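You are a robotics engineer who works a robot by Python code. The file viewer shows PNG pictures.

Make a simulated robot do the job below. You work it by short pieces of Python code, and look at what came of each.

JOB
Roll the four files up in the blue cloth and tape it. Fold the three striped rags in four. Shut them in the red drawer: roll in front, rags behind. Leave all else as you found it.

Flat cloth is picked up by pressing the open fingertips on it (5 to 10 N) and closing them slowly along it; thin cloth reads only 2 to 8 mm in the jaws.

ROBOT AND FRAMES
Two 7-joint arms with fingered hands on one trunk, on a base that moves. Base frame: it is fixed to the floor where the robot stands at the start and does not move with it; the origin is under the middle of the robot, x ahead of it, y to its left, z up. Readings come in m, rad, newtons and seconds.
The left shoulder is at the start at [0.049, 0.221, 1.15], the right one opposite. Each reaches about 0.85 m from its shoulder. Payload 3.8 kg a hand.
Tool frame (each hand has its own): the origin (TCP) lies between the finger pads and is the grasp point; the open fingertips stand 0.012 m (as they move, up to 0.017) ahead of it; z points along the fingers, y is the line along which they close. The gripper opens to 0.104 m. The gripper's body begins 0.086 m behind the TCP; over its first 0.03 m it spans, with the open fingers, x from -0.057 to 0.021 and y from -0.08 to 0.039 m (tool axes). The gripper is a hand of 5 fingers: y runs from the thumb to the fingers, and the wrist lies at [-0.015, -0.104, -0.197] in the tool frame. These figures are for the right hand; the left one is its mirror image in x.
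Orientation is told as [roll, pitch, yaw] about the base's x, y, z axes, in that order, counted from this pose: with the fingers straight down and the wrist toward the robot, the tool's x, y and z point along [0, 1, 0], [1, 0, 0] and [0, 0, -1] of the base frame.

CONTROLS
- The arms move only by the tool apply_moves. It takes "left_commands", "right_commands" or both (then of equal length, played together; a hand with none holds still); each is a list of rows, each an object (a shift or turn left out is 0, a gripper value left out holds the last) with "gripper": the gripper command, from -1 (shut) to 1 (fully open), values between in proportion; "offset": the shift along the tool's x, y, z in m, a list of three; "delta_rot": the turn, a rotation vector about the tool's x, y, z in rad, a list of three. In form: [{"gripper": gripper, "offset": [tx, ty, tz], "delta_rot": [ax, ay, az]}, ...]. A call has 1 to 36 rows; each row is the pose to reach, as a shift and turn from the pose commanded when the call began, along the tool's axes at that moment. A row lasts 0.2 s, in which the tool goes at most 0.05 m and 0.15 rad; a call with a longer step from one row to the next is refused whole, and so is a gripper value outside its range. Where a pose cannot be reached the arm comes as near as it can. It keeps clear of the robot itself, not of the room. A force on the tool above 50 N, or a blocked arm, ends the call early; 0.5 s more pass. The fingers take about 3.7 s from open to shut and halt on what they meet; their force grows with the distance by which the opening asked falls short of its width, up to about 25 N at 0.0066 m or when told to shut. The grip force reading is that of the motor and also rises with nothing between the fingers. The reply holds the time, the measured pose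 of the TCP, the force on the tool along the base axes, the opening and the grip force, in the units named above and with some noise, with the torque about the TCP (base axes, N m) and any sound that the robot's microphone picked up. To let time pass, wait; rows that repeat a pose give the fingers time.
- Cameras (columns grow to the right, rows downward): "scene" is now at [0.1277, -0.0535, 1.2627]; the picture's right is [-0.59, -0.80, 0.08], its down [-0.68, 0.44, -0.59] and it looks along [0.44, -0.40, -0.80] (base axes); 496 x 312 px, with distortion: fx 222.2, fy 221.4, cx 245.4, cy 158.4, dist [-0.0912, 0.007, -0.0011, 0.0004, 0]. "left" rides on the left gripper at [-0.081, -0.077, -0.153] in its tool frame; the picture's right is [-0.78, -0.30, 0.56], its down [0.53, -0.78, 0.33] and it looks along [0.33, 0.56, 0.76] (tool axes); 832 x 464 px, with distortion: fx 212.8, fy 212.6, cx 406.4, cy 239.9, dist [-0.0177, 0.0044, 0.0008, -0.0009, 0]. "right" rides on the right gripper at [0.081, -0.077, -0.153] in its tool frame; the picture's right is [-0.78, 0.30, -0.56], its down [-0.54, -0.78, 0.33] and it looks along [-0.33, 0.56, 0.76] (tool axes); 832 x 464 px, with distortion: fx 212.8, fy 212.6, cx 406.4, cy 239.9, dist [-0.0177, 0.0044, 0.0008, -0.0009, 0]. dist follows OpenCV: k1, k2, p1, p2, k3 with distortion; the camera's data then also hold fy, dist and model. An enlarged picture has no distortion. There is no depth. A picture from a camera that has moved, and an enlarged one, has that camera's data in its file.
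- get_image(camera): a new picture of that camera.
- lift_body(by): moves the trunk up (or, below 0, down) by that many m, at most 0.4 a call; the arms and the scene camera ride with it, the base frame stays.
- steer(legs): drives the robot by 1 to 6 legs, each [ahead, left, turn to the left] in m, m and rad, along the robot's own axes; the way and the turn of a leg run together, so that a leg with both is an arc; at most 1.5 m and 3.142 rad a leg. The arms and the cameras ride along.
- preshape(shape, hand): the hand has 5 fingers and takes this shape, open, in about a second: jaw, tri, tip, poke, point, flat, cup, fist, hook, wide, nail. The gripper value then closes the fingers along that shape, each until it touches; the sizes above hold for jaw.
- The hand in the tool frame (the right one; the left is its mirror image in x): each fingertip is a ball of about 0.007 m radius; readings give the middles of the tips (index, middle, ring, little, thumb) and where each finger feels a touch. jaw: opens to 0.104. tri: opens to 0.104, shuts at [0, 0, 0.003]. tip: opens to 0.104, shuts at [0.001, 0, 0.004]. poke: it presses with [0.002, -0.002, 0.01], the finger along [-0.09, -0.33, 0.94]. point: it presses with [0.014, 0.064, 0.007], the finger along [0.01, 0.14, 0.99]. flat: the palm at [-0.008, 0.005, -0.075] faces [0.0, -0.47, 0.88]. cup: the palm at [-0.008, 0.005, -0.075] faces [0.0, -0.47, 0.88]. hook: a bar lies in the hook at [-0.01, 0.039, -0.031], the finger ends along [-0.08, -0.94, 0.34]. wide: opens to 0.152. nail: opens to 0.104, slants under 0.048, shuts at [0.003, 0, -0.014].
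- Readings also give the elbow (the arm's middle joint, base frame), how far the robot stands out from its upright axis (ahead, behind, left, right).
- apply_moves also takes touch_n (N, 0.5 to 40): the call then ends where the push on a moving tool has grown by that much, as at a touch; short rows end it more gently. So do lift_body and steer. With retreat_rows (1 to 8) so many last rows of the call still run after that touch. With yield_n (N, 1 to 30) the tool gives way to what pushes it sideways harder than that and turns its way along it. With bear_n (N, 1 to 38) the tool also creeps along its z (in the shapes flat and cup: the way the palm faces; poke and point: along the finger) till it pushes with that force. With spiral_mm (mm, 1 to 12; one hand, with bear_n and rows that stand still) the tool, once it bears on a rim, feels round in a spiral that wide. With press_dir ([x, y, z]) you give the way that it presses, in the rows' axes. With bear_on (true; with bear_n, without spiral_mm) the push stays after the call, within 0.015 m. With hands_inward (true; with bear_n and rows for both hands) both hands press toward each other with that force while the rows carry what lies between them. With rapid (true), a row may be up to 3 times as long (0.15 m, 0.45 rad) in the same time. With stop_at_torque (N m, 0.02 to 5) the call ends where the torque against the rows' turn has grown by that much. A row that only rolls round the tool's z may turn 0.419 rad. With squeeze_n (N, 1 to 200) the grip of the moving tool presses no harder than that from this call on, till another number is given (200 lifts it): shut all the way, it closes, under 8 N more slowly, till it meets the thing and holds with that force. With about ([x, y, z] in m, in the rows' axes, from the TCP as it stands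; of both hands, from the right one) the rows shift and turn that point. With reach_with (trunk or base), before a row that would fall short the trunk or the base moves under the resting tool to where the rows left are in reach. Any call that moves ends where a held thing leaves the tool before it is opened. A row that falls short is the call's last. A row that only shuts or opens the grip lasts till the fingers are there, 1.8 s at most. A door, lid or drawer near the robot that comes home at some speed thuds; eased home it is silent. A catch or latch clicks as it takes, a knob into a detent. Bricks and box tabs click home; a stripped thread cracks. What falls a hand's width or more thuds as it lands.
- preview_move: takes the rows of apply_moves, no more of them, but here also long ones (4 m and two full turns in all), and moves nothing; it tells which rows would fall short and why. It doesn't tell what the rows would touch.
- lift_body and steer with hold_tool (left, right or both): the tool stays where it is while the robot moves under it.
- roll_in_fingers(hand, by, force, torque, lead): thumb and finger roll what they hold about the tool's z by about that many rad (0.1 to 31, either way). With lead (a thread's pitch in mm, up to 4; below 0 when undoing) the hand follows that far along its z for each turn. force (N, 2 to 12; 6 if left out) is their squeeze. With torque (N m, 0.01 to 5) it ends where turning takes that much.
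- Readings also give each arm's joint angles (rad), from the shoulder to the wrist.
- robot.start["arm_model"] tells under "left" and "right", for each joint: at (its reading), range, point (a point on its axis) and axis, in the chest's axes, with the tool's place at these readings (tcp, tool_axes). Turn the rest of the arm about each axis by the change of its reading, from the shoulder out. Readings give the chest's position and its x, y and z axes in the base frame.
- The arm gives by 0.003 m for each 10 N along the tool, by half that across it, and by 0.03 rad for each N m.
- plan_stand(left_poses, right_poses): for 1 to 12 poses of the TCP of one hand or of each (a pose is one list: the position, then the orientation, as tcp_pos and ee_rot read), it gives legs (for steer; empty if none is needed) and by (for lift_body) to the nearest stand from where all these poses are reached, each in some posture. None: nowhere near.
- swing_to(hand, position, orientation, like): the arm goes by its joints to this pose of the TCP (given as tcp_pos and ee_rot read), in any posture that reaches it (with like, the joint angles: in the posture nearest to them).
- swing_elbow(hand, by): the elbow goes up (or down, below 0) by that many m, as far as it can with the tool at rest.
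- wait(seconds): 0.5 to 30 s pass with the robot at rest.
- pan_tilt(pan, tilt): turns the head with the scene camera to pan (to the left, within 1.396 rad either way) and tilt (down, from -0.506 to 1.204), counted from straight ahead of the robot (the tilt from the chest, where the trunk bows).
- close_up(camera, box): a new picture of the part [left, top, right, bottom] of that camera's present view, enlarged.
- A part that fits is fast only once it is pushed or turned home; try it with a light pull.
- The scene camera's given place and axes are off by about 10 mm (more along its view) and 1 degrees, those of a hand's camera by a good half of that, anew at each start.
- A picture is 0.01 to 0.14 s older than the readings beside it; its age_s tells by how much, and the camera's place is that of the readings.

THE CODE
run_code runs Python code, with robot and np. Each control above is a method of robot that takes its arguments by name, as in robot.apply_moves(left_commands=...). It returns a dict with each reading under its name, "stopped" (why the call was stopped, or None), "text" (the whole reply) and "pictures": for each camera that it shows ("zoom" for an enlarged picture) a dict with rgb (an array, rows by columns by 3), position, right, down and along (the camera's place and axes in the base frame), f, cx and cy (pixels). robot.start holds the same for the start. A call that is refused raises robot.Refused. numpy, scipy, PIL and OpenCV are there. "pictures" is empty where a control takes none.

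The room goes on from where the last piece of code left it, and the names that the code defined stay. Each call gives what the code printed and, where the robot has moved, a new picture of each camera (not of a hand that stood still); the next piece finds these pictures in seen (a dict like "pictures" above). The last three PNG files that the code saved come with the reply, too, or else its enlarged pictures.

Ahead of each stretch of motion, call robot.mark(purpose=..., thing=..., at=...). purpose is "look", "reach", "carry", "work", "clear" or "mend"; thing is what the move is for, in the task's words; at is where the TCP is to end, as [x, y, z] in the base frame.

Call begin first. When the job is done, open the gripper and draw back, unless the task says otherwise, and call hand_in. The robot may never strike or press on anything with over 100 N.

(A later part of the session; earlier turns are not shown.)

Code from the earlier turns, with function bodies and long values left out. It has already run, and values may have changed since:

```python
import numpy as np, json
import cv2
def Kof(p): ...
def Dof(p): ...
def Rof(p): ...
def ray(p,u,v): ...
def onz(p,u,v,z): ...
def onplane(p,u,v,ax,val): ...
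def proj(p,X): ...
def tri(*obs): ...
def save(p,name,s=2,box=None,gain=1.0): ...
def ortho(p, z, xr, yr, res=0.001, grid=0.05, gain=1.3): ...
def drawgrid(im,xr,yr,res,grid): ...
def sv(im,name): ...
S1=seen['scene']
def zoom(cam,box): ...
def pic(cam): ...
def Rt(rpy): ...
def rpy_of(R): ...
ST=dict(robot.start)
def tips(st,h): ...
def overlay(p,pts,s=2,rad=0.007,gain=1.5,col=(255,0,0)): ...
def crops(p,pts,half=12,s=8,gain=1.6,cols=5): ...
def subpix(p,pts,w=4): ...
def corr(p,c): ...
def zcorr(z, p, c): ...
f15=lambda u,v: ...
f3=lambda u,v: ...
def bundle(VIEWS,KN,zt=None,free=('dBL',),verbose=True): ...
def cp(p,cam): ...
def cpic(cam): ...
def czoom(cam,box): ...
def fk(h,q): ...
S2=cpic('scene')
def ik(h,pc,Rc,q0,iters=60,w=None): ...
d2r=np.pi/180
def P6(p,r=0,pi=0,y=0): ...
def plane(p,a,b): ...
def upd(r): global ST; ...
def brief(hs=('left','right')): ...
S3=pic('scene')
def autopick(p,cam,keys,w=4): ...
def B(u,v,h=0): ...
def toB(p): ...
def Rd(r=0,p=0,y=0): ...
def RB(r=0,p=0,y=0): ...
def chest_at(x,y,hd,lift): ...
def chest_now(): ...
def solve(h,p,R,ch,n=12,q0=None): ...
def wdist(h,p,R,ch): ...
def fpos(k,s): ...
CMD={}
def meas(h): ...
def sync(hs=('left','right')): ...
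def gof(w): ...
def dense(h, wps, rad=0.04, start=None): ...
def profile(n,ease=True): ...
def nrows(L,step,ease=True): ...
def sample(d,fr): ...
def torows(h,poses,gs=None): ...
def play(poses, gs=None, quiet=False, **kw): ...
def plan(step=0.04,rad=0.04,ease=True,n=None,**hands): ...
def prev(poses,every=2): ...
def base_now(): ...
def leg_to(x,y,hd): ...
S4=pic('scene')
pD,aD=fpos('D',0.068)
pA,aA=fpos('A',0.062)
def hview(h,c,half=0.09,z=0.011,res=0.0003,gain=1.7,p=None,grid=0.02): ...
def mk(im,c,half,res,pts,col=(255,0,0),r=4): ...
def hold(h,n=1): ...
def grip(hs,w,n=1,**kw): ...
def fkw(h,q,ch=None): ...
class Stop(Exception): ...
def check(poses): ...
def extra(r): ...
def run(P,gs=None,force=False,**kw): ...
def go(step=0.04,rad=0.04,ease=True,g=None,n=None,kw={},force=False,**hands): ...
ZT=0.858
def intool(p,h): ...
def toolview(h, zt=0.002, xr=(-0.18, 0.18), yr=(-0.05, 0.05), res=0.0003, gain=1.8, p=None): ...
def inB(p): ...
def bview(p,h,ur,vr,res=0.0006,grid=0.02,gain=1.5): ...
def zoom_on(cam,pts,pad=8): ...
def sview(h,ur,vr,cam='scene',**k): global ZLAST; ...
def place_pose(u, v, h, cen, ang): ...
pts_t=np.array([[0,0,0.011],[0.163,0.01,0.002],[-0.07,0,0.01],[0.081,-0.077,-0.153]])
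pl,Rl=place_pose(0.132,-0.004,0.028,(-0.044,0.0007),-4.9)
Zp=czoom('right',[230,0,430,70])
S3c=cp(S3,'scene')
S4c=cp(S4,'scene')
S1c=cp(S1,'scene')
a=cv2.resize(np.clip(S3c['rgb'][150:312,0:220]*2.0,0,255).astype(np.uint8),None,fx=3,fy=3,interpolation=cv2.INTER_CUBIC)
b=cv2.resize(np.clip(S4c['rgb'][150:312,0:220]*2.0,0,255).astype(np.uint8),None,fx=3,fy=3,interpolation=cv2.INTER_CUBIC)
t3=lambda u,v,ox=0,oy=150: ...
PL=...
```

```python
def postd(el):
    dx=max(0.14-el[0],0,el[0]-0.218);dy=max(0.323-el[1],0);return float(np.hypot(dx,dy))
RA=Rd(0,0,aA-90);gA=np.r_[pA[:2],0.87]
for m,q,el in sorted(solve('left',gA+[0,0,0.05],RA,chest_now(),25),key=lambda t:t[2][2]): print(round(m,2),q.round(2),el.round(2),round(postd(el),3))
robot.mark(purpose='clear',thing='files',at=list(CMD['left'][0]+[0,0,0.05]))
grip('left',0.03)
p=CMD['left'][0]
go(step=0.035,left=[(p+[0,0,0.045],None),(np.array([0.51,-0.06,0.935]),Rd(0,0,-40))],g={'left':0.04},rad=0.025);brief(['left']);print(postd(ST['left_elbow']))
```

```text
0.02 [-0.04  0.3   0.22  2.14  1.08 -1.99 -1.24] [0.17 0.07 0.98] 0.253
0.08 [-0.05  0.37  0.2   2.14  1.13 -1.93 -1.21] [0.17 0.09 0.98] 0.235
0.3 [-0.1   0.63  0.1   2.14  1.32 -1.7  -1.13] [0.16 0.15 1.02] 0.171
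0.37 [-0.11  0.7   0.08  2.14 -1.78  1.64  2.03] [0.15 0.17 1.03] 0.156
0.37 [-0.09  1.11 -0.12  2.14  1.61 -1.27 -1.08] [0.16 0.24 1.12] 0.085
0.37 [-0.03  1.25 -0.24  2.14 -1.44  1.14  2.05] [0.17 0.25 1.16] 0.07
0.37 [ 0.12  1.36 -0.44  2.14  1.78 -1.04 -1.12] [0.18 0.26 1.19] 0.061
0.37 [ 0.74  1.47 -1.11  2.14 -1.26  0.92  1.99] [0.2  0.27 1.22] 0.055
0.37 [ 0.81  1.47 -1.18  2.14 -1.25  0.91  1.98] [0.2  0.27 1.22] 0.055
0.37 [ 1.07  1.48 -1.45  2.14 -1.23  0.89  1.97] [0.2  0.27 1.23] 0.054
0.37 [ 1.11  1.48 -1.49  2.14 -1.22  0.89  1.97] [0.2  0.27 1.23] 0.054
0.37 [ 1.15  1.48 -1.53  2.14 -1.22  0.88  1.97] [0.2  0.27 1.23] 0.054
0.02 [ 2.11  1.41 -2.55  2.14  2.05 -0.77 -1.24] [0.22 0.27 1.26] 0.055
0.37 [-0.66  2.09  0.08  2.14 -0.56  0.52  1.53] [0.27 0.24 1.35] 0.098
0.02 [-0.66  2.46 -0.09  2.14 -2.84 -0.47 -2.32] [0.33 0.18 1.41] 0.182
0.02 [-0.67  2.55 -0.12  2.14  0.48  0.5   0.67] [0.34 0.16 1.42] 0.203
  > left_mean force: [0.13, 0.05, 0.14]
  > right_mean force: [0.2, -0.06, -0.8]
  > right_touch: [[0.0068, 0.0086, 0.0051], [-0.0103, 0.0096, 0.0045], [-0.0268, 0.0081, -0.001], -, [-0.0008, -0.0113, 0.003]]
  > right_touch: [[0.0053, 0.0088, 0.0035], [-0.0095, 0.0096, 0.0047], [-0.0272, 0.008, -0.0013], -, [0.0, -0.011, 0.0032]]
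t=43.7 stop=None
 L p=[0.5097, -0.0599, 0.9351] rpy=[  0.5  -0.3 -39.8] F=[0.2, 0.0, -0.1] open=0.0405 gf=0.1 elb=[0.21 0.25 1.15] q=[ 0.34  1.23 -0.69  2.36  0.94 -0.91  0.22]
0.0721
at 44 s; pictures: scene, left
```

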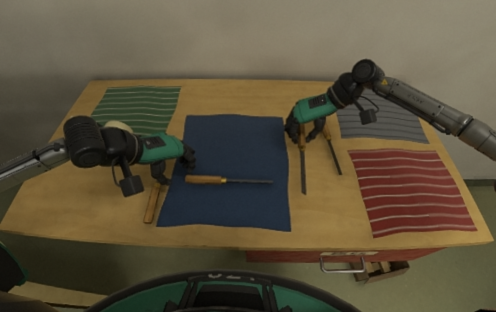

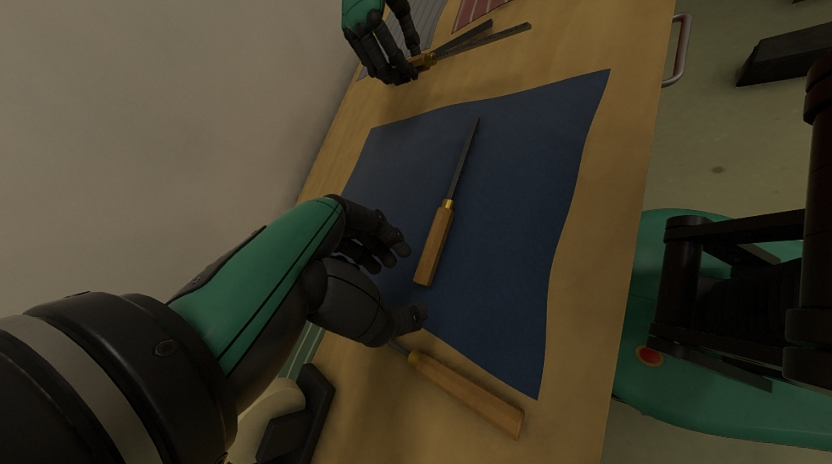

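```python
robot.mark(purpose='reach',thing='files',at=list(gA+[0,0,0.04]))
r=upd(robot.steer(legs=[[0.0,-0.06,0.0]]));extra(r);sync();print(base_now())
go(step=0.035,left=[(gA+[0.01,-0.015,0.065],Rd(0,0,-76)),(gA+[0,0,0.04],RA)],rad=0.02);brief();print(postd(ST['left_elbow']))
im=hview('left',pA,z=0.010); mk(im,pA,0.09,0.0003,[fpos('A',s)[0] for s in(0,0.03,0.062,0.095,0.12,0.15)]);sv(im,'a.png')
```

```text
> right_touch: [[0.0043, 0.0088, 0.0037], [-0.0102, 0.0093, 0.0041], [-0.027, 0.008, -0.0009], -, [-0.0003, -0.0119, 0.0031]]
[ 0.1787 -0.3017  0.093 ]
  > right_touch: [[0.0046, 0.0087, 0.0042], [-0.0103, 0.0093, 0.0037], [-0.0263, 0.0078, -0.0012], -, [0.0, -0.0109, 0.0039]]
t=47.5 stop=None
 L p=[0.4632, 0.01, 0.9098] rpy=[  0.2  -0.3 -84.2] F=[0.1, 0.0, 0.0] open=0.0405 gf=0.2 elb=[0.18 0.21 1.24] q=[ 0.28  1.56 -0.68  2.03  2.05 -0.94 -1.41]
 R p=[0.6782, -0.4107, 0.9224] rpy=[ 0.2  0.3 94.1] F=[0.1, -0.2, -0.9] open=0.0143 gf=12.2 elb=[ 0.44 -0.7   1.16] q=[ 1.13  0.84 -1.27  1.48 -1.32  1.13  2.05]
0.11200000000000002
at 48 s; pictures: scene, right, left, a.png
```

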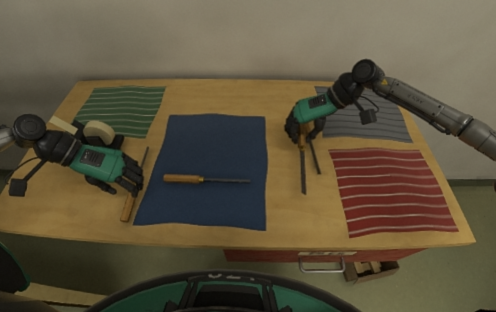

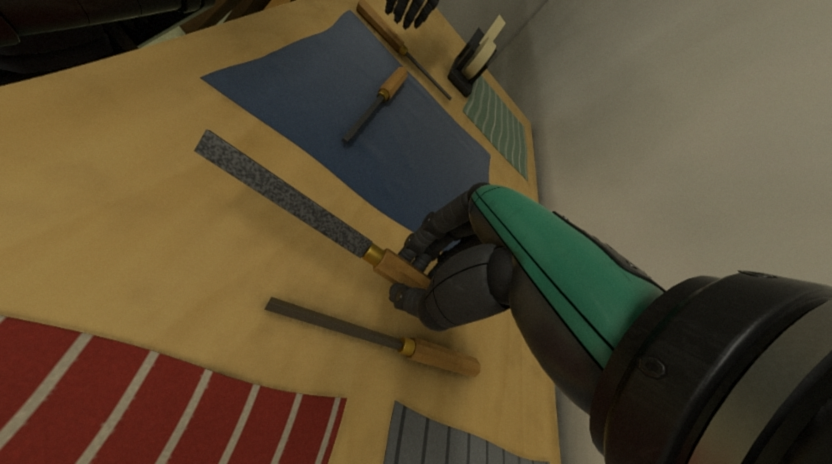

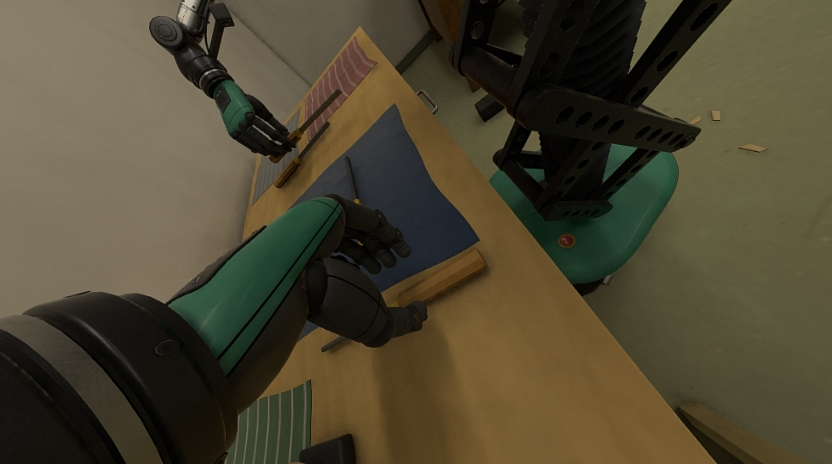

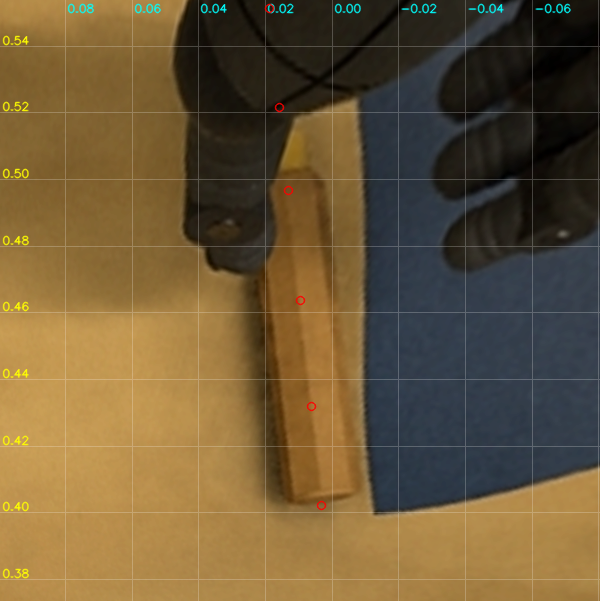

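```python
RA=Rd(0,0,-88.0);gA=np.array([0.467,0.0115,0.865])
go(step=0.012,left=[(np.r_[gA[:2],0.88],RA)],g={'left':0.034})
r=go(step=0.002,left=[(gA,RA)],ease=False,kw=dict(touch_n=1.5));brief(['left'])
p=CMD['left'][0]+[0,0,0.0005]
r=run({'left':[(p,RA)]*5},{'left':[-1]*5},squeeze_n=12);brief(['left'])
def touches(h):
    t=ST.get(h+'_touch');return t
tc=[ln for ln in r['text'].split('\n') if ln.startswith('left_touch')];print(tc,type(ST.get('left_touch')),ST.get('left_touch'))
```

```text
> right_touch: [[0.005, 0.0092, 0.0052], [-0.0109, 0.0091, 0.0038], [-0.0255, 0.0081, 0.0004], -, [-0.0003, -0.0111, 0.0032]]
  > right_touch: [[0.0049, 0.0089, 0.004], [-0.0108, 0.0085, 0.0044], [-0.0261, 0.0083, 0.0006], -, [0.0001, -0.0111, 0.003]]
  > stopped in row 8 (left hand): the force on the tool changed by as much as was asked; the commanded pose now lies on the row's line, as far along as the tool got
t=50.6 stop=stopped in row 8 (left hand): the force on the tool changed by as much as was asked; the commanded pose now lies on the row's line, as far along as the tool got
 L p=[0.4669, 0.0121, 0.8686] rpy=[  0.1  -0.2 -88.1] F=[0.2, 0.3, 1.5] open=0.0342 gf=0.0 elb=[0.19 0.21 1.2 ] q=[ 0.27  1.42 -0.7   1.92  1.95 -1.01 -1.48]
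  > left_mean force: [0.04, 0.19, 0.01]
  > left_touch: [[-0.0074, 0.011, 0.0046], [0.0098, 0.0076, 0.0038], [0.0272, 0.0054, -0.0006], -, [0.0001, -0.0104, 0.003]]
  > right_mean force: [0.08, -0.19, -0.88]
  > right_touch: [[0.0054, 0.0092, 0.004], [-0.0113, 0.0074, 0.0043], [-0.0273, 0.0082, -0.0005], -, [0.0, -0.0114, 0.004]]
t=52.9 stop=None
 L p=[0.467, 0.011, 0.869] rpy=[  0.1  -0.1 -88.1] F=[0.0, 0.2, 0.0] open=0.0151 gf=12.0 elb=[0.19 0.21 1.2 ] q=[ 0.27  1.42 -0.7   1.92  1.95 -1.01 -1.48]
['left_touch: [[-0.0074, 0.011, 0.0046], [0.0098, 0.0076, 0.0038], [0.0272, 0.0054, -0.0006], -, [0.0001, -0.0104, 0.003]]'] <class 'list'> [[-0.0074, 0.011, 0.0046], [0.0098, 0.0076, 0.0038], [0.0272, 0.0054, -0.0006], None, [0.0001, -0.0104, 0.003]]
at 53 s; pictures: scene, left
```

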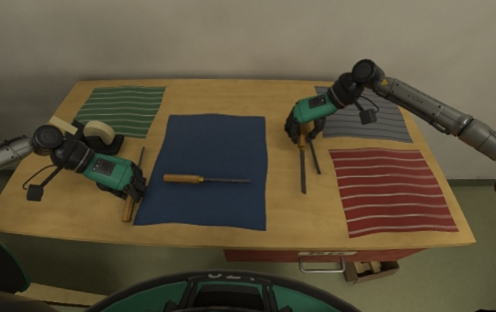

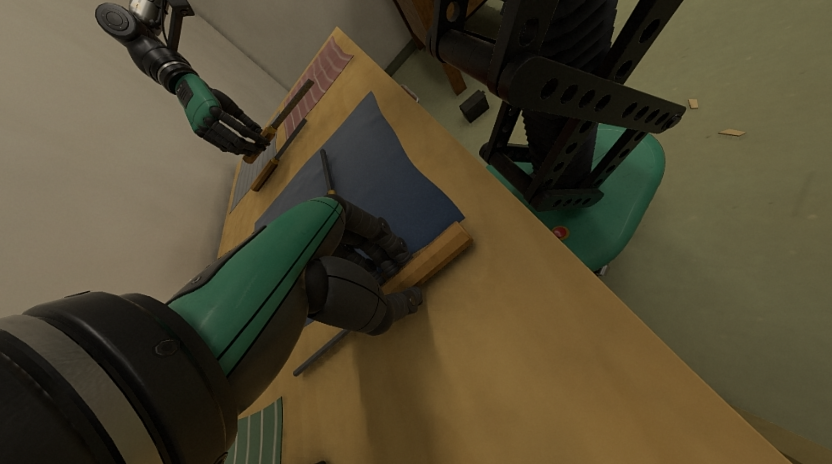

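```python
def extra(r):
    for ln in r['text'].split('\n'):
        k=ln.split(':')[0]
        if k not in robot.start and ln.strip() and 'joints allow' not in ln and '_touch' not in k: print('  >',ln)
sv(np.vstack([sview(0.012,(0.06,0.2),(-0.18,0.18),res=0.0003),bview(cpic('right'),0.012,(0.06,0.2),(-0.18,0.18),res=0.0003)]),'a.png')
q0=np.array(ST['right_joint angles'])
pl,Rl=place_pose(0.113,-0.004,0.09,(0.048,0.002),3.7)
sols=[s for s in solve('right',pl,Rl,chest_now(),30) if s[1][5]<0]
for m,q,el in sols[:8]:
    T=[fkw('right',q0+(q-q0)*t) for t in np.linspace(0,1,21)]
    X=np.array([p+pts_t@R.T for p,R,_ in T]);line=np.linspace(T[0][0],T[-1][0],21)
    print(round(m,2),q.round(2),el.round(2),'hmin',(X[:,:,2].min(0)-ZT).round(3),'dev',np.linalg.norm(X[:,0]-line,axis=1).max().round(3),'mid',T[10][0].round(2),'tip ymax',X[:,1,1].max().round(2))
```

```text
0.42 [ 1.55  0.31 -1.86  2.1   0.72 -1.49  1.86] [ 0.51 -0.56  1.23] hmin [0.054 0.063 0.054 0.218] dev 0.265 mid [ 0.66 -0.12  1.1 ] tip ymax 0.01
0.28 [ 0.17 -0.05 -0.84  2.1  -0.38 -1.73  0.63] [ 0.28 -0.48  0.97] hmin [0.054 0.05  0.054 0.168] dev 0.25 mid [ 0.68 -0.12  1.07] tip ymax 0.0
0.25 [ 0.93  0.34 -1.38  2.1   0.31 -1.76  1.4 ] [ 0.45 -0.57  1.08] hmin [0.054 0.063 0.054 0.211] dev 0.241 mid [ 0.71 -0.15  1.08] tip ymax -0.02
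0.22 [ 0.33  0.08 -0.94  2.1  -0.22 -1.78  0.81] [ 0.32 -0.51  0.98] hmin [0.054 0.057 0.054 0.179] dev 0.242 mid [ 0.7  -0.14  1.07] tip ymax -0.01
0.22 [ 0.79  0.31 -1.27  2.1   0.2  -1.79  1.28] [ 0.43 -0.56  1.05] hmin [0.054 0.063 0.054 0.205] dev 0.238 mid [ 0.71 -0.15  1.07] tip ymax -0.02
0.21 [ 0.73  0.29 -1.22  2.1   0.16 -1.8   1.23] [ 0.42 -0.56  1.04] hmin [0.054 0.063 0.054 0.203] dev 0.238 mid [ 0.71 -0.16  1.07] tip ymax -0.02
0.21 [ 0.73  0.29 -1.22  2.1   0.15 -1.8   1.22] [ 0.42 -0.56  1.04] hmin [0.054 0.063 0.054 0.203] dev 0.238 mid [ 0.71 -0.16  1.07] tip ymax -0.02
0.2 [ 0.65  0.26 -1.16  2.1   0.08 -1.81  1.14] [ 0.4  -0.55  1.02] hmin [0.054 0.063 0.054 0.199] dev 0.237 mid [ 0.71 -0.15  1.07] tip ymax -0.02
at 53 s; pictures: a.png
```

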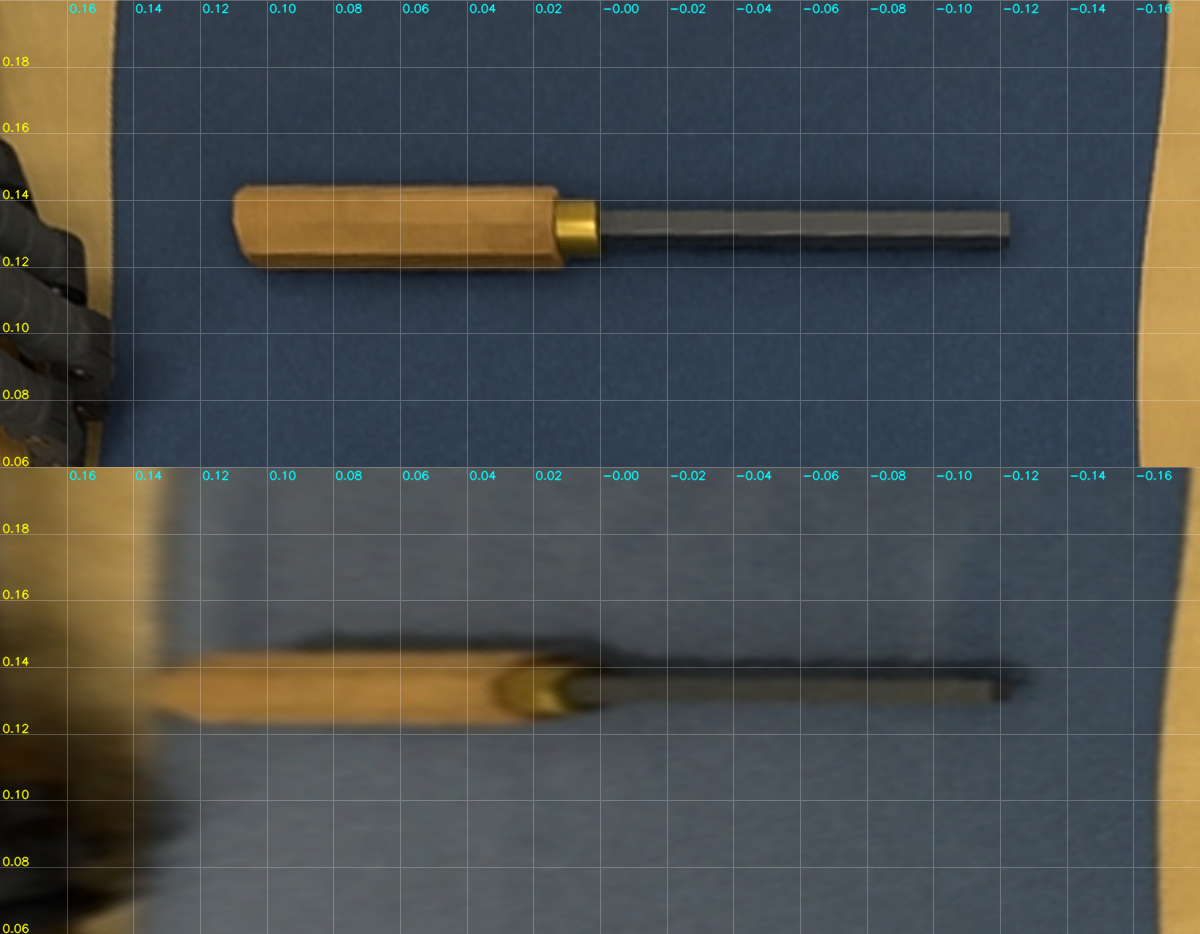

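```python
pl,Rl=place_pose(0.112,-0.007,0.10,(0.048,0.002),3.7)
ch=chest_now();qT,e,_=ik('right',ch[1].T@(pl-ch[0]),ch[1].T@Rl,[1.4,0.33,-1.75,2.1,0.6,-1.55,1.75]);print(qT,e)
way=[fkw('right',q0+(qT-q0)*t)[:2] for t in (0.08,0.16,0.25)]
for p,R in way: print(p,np.round(rpy_of(R)/d2r))
robot.mark(purpose='carry',thing='files',at=list(pl-[0,0,0.08]))
go(step=0.04,right=way,rad=0.03);brief(['right'])
q1=np.array(ST['right_joint angles'])
T=[fkw('right',q1+(qT-q1)*t) for t in np.linspace(0,1,21)]
X=np.array([p+pts_t@R.T for p,R,_ in T]);a,b_=T[0][0],T[-1][0];dn=(b_-a)/np.linalg.norm(b_-a)
dev=np.linalg.norm(np.cross(X[:,0]-a,dn),axis=1).max();print('hmin',(X[:,:,2].min(0)-ZT).round(3),'dev',dev)
if dev<0.19 and X[:,:,2].min()>ZT+0.05:
    r=upd(robot.swing_to(hand='right',position=[float(x) for x in pl],orientation=[float(x) for x in rpy_of(Rl)],like=[float(x) for x in qT]));extra(r);sync(['right']);brief(['right']);print(ST.get('right_touch'))
```

```text
[ 1.4116  0.3602 -1.7287  2.1196  0.6499 -1.5886  1.7492] 9.363007254705047e-07
[ 0.6805 -0.3335  0.9537] [ -3. -13.  92.]
[ 0.6799 -0.2683  0.9919] [ -5. -25.  89.]
[ 0.6786 -0.2112  1.0357] [ -2. -37.  82.]
t=54.9 stop=None
 R p=[0.6781, -0.2101, 1.0365] rpy=[ -2.2 -36.8  82.2] F=[0.0, -0.1, -1.0] open=0.0138 gf=11.9 elb=[ 0.44 -0.66  1.12] q=[ 0.98  0.66 -1.09  1.65 -1.16  0.58  2.17]
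hmin [0.089 0.098 0.09  0.253] dev 0.14731152240451398
Traceback (most recent call last):
  File "code39", line 12, in <module>
    r=upd(robot.swing_to(hand='right',position=[float(x) for x in pl],orientation=[float(x) for x in rpy_of(Rl)],like=[float(x) for x in qT]));extra(r);sync(['right']);brief(['right']);print(ST.get('right_touch'))
          ~~~~~~~~~~~~~~^^^^^^^^^^^^^^^^^^^^^^^^^^^^^^^^^^^^^^^^^^^^^^^^^^^^^^^^^^^^^^^^^^^^^^^^^^^^^^^^^^^^^^^^^^^^^^^^^^^^^^^^^^^^^^^^^^^^^
Refused: it found no way there; nothing moved
at 55 s; pictures: scene, right
```

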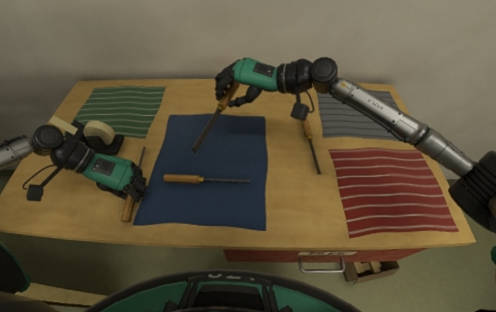

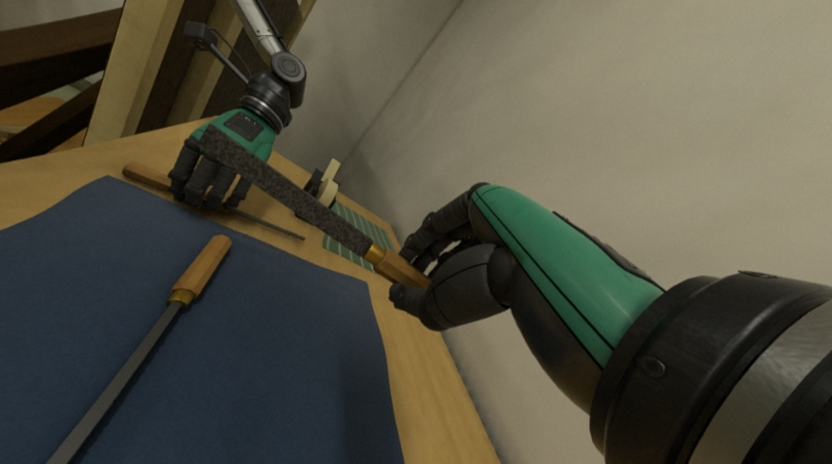

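```python
def pv(poses):
    n=len(next(iter(poses.values())))
    r=robot.preview_move(**{h+'_commands':torows(h,poses[h][:36]) for h in poses});return r['text'].split('\n')[0]
pl2,Rl=place_pose(0.112,-0.007,0.04,(0.048,0.002),3.7)
qT2,e,_=ik('right',ch[1].T@(pl-ch[0]),ch[1].T@Rl,[1.1,0.35,-1.5,2.1,0.4,-1.7,1.5]);print(qT2)
cands={}
for name,qs in {'lin':[q1,qT2],'j6':[q1,np.r_[q1[:5],-0.4,q1[6]],qT2],'j6b':[q1,np.r_[q1[:3],1.8,q1[4],0,q1[6]],np.r_[q1[:3],1.95,q1[4]+0.2,-0.5,q1[6]-0.1],qT2]}.items():
    qq=np.vstack([np.linspace(a,b,9)[1:] for a,b in zip(qs[:-1],qs[1:])])
    way=[fkw('right',q)[:2] for q in qq[:-1]]+[(pl,Rl),(pl2,Rl)]
    P=plan(step=0.04,right=way,rad=0.015);cands[name]=P;X=np.array([p for p,R in P['right']])
    print(name,len(X),X.max(0).round(2),pv(P))
P=plan(step=0.04,right=[(pl,Rl),(pl2,Rl)]);print('direct',pv(P))
```

```text
[ 1.0881  0.3698 -1.4754  2.1197  0.4407 -1.7311  1.5149]
lin 20 [ 0.69 -0.13  1.14] every row is in reach
j6 24 [ 0.82 -0.2   1.17] every row is in reach
j6b 24 [ 0.73 -0.18  1.24] every row is in reach
direct every row is in reach
at 55 s; pictures: scene
```

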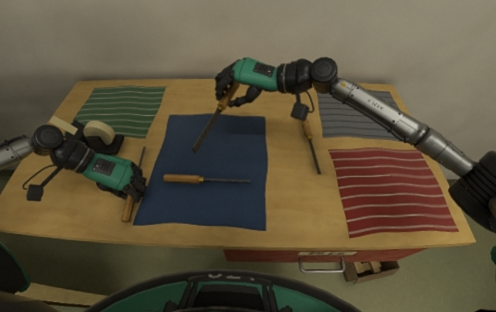

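```python
r=run(cands['lin']);brief(['right']);print(ST.get('right_touch'))
sv(np.vstack([toolview('right',0.002),bview(cpic('right'),0.012,(0.06,0.2),(-0.18,0.18),res=0.0003)]),'a.png')
```

```text
t=59.3 stop=None
 R p=[0.5324, -0.2207, 0.898] rpy=[ 0.2 -0.1  8.9] F=[0.0, 0.0, -0.7] open=0.0143 gf=12.3 elb=[ 0.5  -0.56  1.18] q=[ 1.4   0.32 -1.89  2.04  0.56 -1.48  1.85]
[[0.0075, 0.0089, 0.004], [-0.0114, 0.0075, 0.0038], [-0.0266, 0.0072, -0.001], None, [0.0, -0.0113, 0.0033]]
at 59 s; pictures: scene, right, a.png
```

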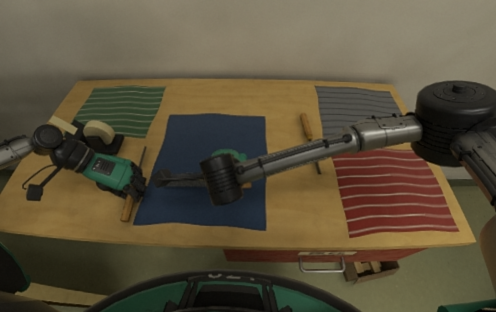

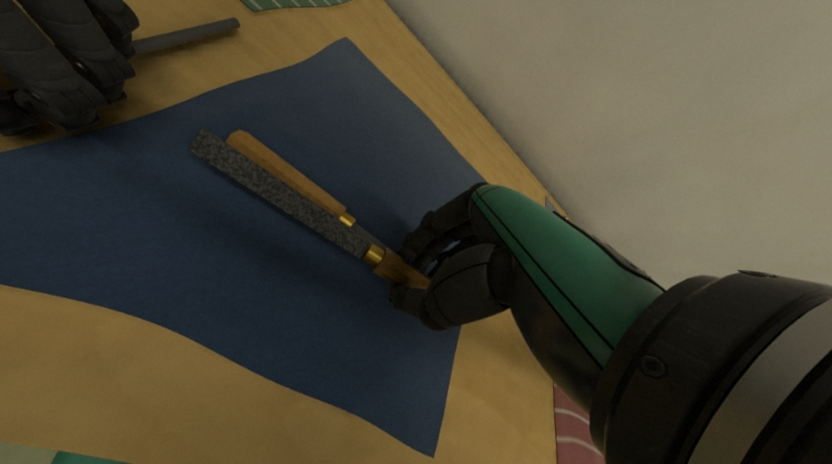

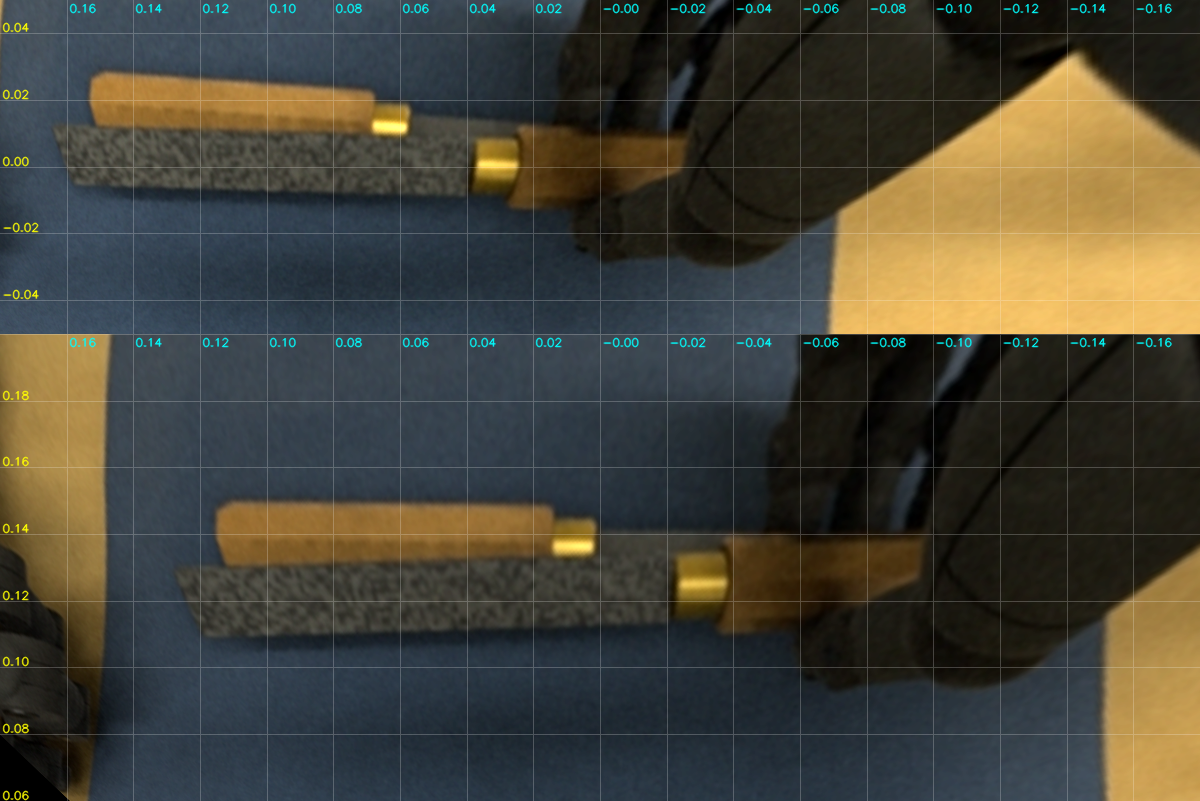

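```python
pl,Rl=place_pose(0.118,-0.002,0.03,(0.047,0.001),2.6)
go(step=0.01,right=[(pl,Rl)])
r=go(step=0.003,right=[(pl-[0,0,0.018],Rl)],ease=False,kw=dict(touch_n=1.2));brief(['right']);print(ST.get('right_touch'))
Z=czoom('right',[180,100,480,340]);save(Z,'a.png',1.5,gain=2)
```

```text
> stopped in row 4 (right hand): the force on the tool changed by as much as was asked; the commanded pose now lies on the row's line, as far along as the tool got
t=61.5 stop=stopped in row 4 (right hand): the force on the tool changed by as much as was asked; the commanded pose now lies on the row's line, as far along as the tool got
 R p=[0.5388, -0.2137, 0.8835] rpy=[ 0.2 -0.1  8.1] F=[0.0, -0.4, 0.8] open=0.0138 gf=11.7 elb=[ 0.5  -0.55  1.17] q=[ 1.36  0.29 -1.9   1.98  0.54 -1.46  1.85]
[[0.0075, 0.0105, 0.0059], [-0.0111, 0.0084, 0.0035], [-0.0273, 0.008, -0.0012], None, [0.0001, -0.0109, 0.0033]]
at 61 s; pictures: scene, right, a.png
```

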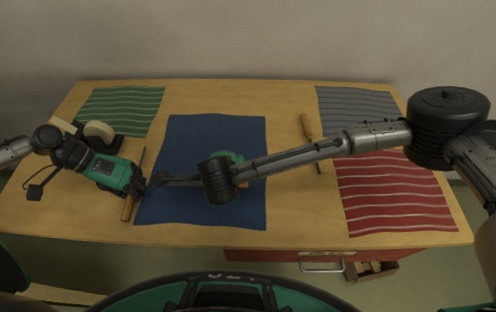

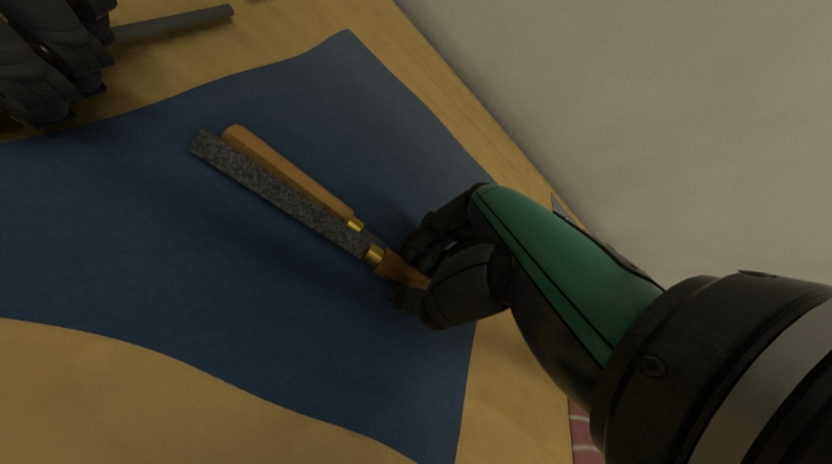

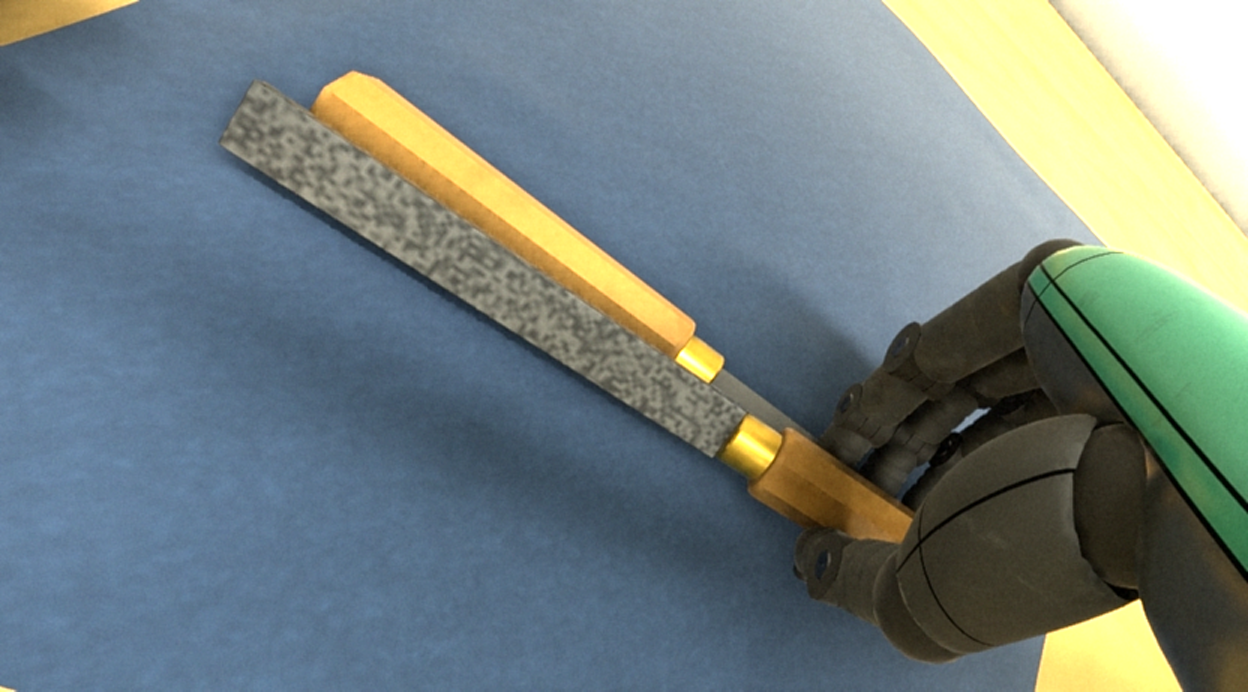

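```python
robot.mark(purpose='clear',thing='files',at=list(CMD['right'][0]+[0,0,0.05]))
p=CMD['right'][0]
r=run({'right':[(p+[0,0,0.001],Rl),(p+[0,0,0.002],Rl),(p+[0,0,0.002],Rl),(p+[0,0,0.002],Rl)]},{'right':[gof(w) for w in(0.018,0.022,0.026,0.026)]});brief(['right']);print(ST.get('right_touch'))
RD=Rd(0,0,aD+270+3.5);gD=np.r_[pD[:2],0.872]
robot.mark(purpose='reach',thing='files',at=list(gD))
go(step=0.04,right=[(p+[0,0,0.05],None),(np.array([0.68,-0.38,0.95]),Rd(0,0,65)),(gD+[0,0,0.065],RD),(gD+[0,0,0.04],RD)],g={'right':0.036},rad=0.03);brief(['right'])
im=hview('right',pD,z=0.012); mk(im,pD,0.09,0.0003,[fpos('D',s)[0] for s in(0,0.03,0.068,0.095,0.12,0.15)]);sv(im,'a.png')
sv(sview(0.012,(0.06,0.2),(-0.18,0.18),res=0.0003),'b.png')
```

```text
> left_mean force: [0.03, 0.24, -0.08]
  > right_mean force: [0.1, -0.17, 0.27]
t=63.5 stop=None
 R p=[0.5385, -0.2135, 0.8847] rpy=[ 0.2 -0.1  8.1] F=[0.1, -0.2, 0.4] open=0.0258 gf=0.1 elb=[ 0.5  -0.55  1.17] q=[ 1.36  0.29 -1.89  1.98  0.54 -1.46  1.85]
[[0.0098, 0.0222, 0.0116], None, None, None, None]
t=67.7 stop=None
 R p=[0.7602, -0.4391, 0.9113] rpy=[ -0.2   0.  103. ] F=[0.2, -0.2, 0.1] open=0.0350 gf=0.0 elb=[ 0.49 -0.62  1.2 ] q=[ 1.4   0.55 -1.66  0.81  2.25 -1.27 -1.63]
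at 68 s; pictures: scene, right, a.png, b.png
```

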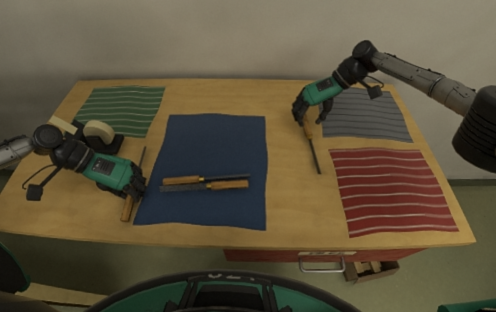

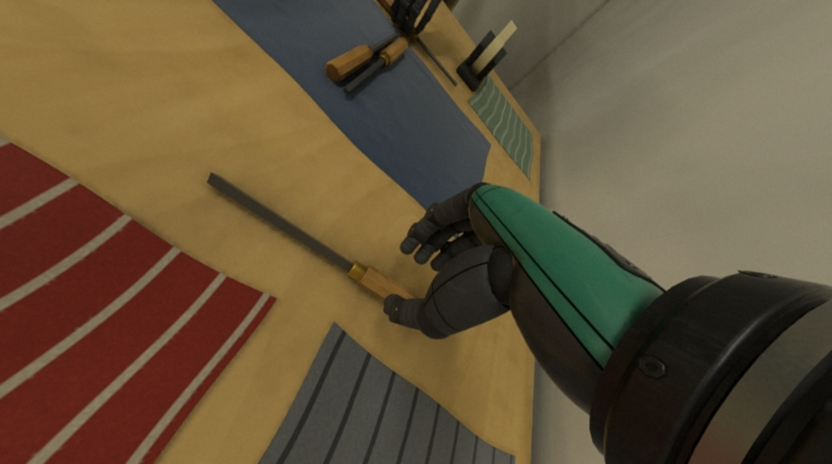

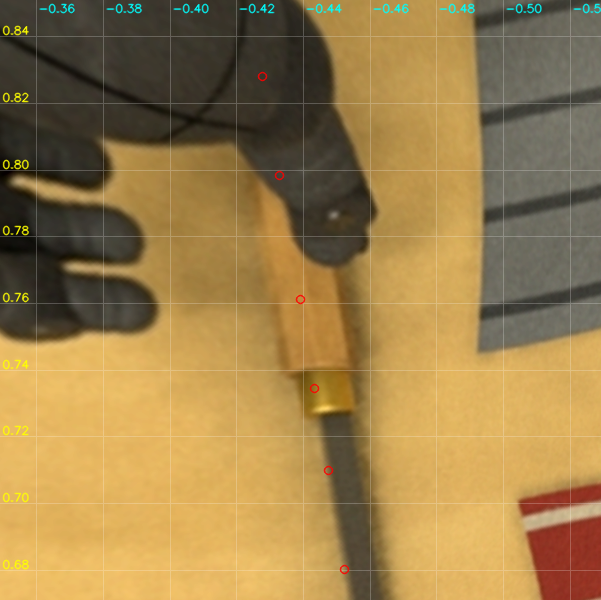

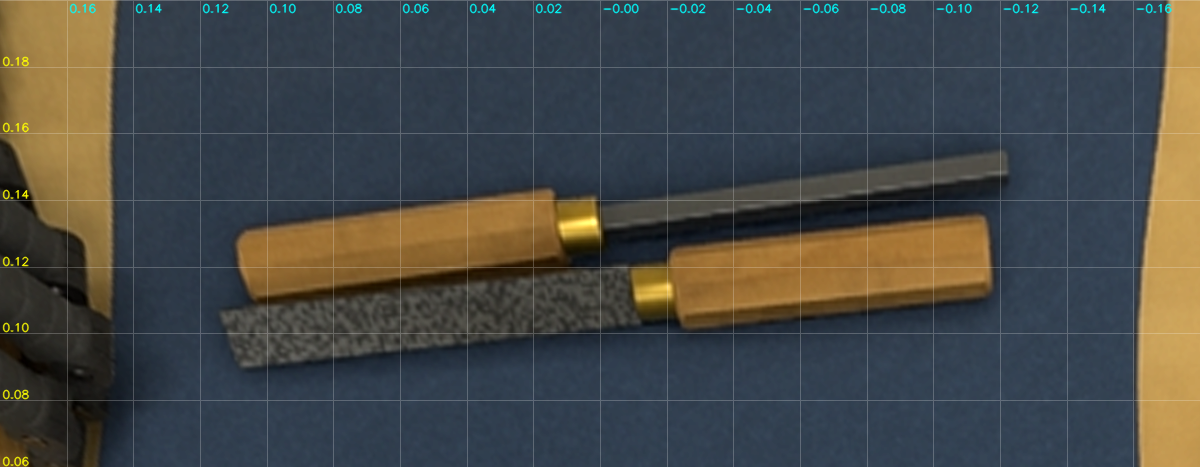

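```python
def graspdown(h,xy,R,w=None,z0=0.881,sq=12):
    go(step=0.012,**{h:[(np.r_[xy,z0],R)]},g={h:w} if w else None)
    r=go(step=0.002,**{h:[(np.r_[xy,0.864],R)]},ease=False,kw=dict(touch_n=1.5));brief([h])
    if not r['stopped']: raise Stop('no touch')
    p=CMD[h][0]+[0,0,0.0004]
    r=run({h:[(p,R)]*5},{h:[-1]*5},squeeze_n=sq);brief([h]);print(ST.get(h+'_touch'))
graspdown('right',np.array([0.765,-0.4412]),RD)
```

```text
> stopped in row 7 (right hand): the force on the tool changed by as much as was asked; the commanded pose now lies on the row's line, as far along as the tool got
t=70.5 stop=stopped in row 7 (right hand): the force on the tool changed by as much as was asked; the commanded pose now lies on the row's line, as far along as the tool got
 R p=[0.7651, -0.4411, 0.8718] rpy=[ -0.2   0.2 102.9] F=[-0.2, -0.3, 1.0] open=0.0354 gf=0.0 elb=[ 0.5  -0.6   1.17] q=[ 1.32  0.44 -1.63  0.62  2.24 -1.28 -1.73]
  > left_mean force: [0.02, 0.32, 0.02]
  > right_mean force: [0.17, -0.18, 0.03]
t=72.6 stop=None
 R p=[0.7647, -0.4411, 0.8722] rpy=[ -0.2   0.1 102.9] F=[0.2, -0.2, 0.0] open=0.0148 gf=12.2 elb=[ 0.5  -0.6   1.17] q=[ 1.32  0.45 -1.63  0.63  2.24 -1.28 -1.73]
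[[0.0067, 0.0109, 0.004], [-0.0109, 0.0085, 0.0043], [-0.0265, 0.0054, 0.0009], None, [-0.0001, -0.0109, 0.0022]]
at 73 s; pictures: scene, right
```

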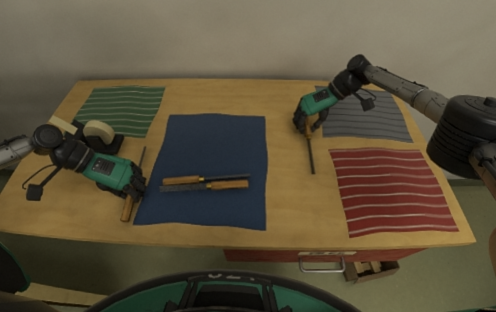

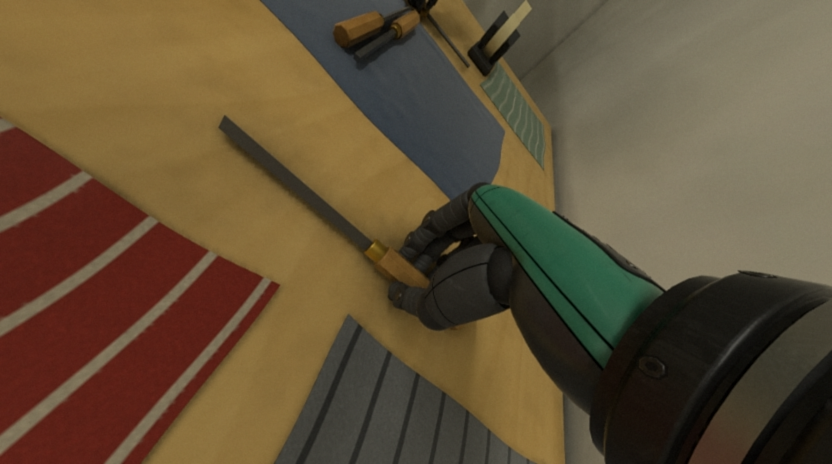

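```python
tv0=toolview('right',0.002)
pl,Rl=place_pose(0.18,-0.003,0.042,(0.047,0.006),7)
robot.mark(purpose='carry',thing='files',at=list(pl-[0,0,0.028]))
p=CMD['right'][0]
go(step=0.04,right=[(p+[-0.005,0.005,0.05],None),(np.array([0.68,-0.32,0.935]),Rd(0,0,55)),(pl+[0.005,-0.005,0.025],Rl),(pl,Rl)],rad=0.03);brief(['right']);print(ST.get('right_touch'))
sv(np.vstack([tv0,toolview('right',0.002),bview(cpic('right'),0.012,(0.06,0.22),(-0.18,0.18),res=0.0003)]),'a.png')
```

```text
t=76.3 stop=None
 R p=[0.5986, -0.2096, 0.8997] rpy=[ 0.  -0.3 12.5] F=[0.2, -0.4, -0.6] open=0.0139 gf=11.6 elb=[ 0.51 -0.56  1.21] q=[ 1.5   0.3  -1.93  1.86  0.66 -1.25  1.72]
[[0.0064, 0.0108, 0.0041], [-0.0103, 0.0081, 0.004], [-0.0271, 0.0058, 0.0013], None, [0.0001, -0.011, 0.0037]]
at 76 s; pictures: scene, right, a.png
```

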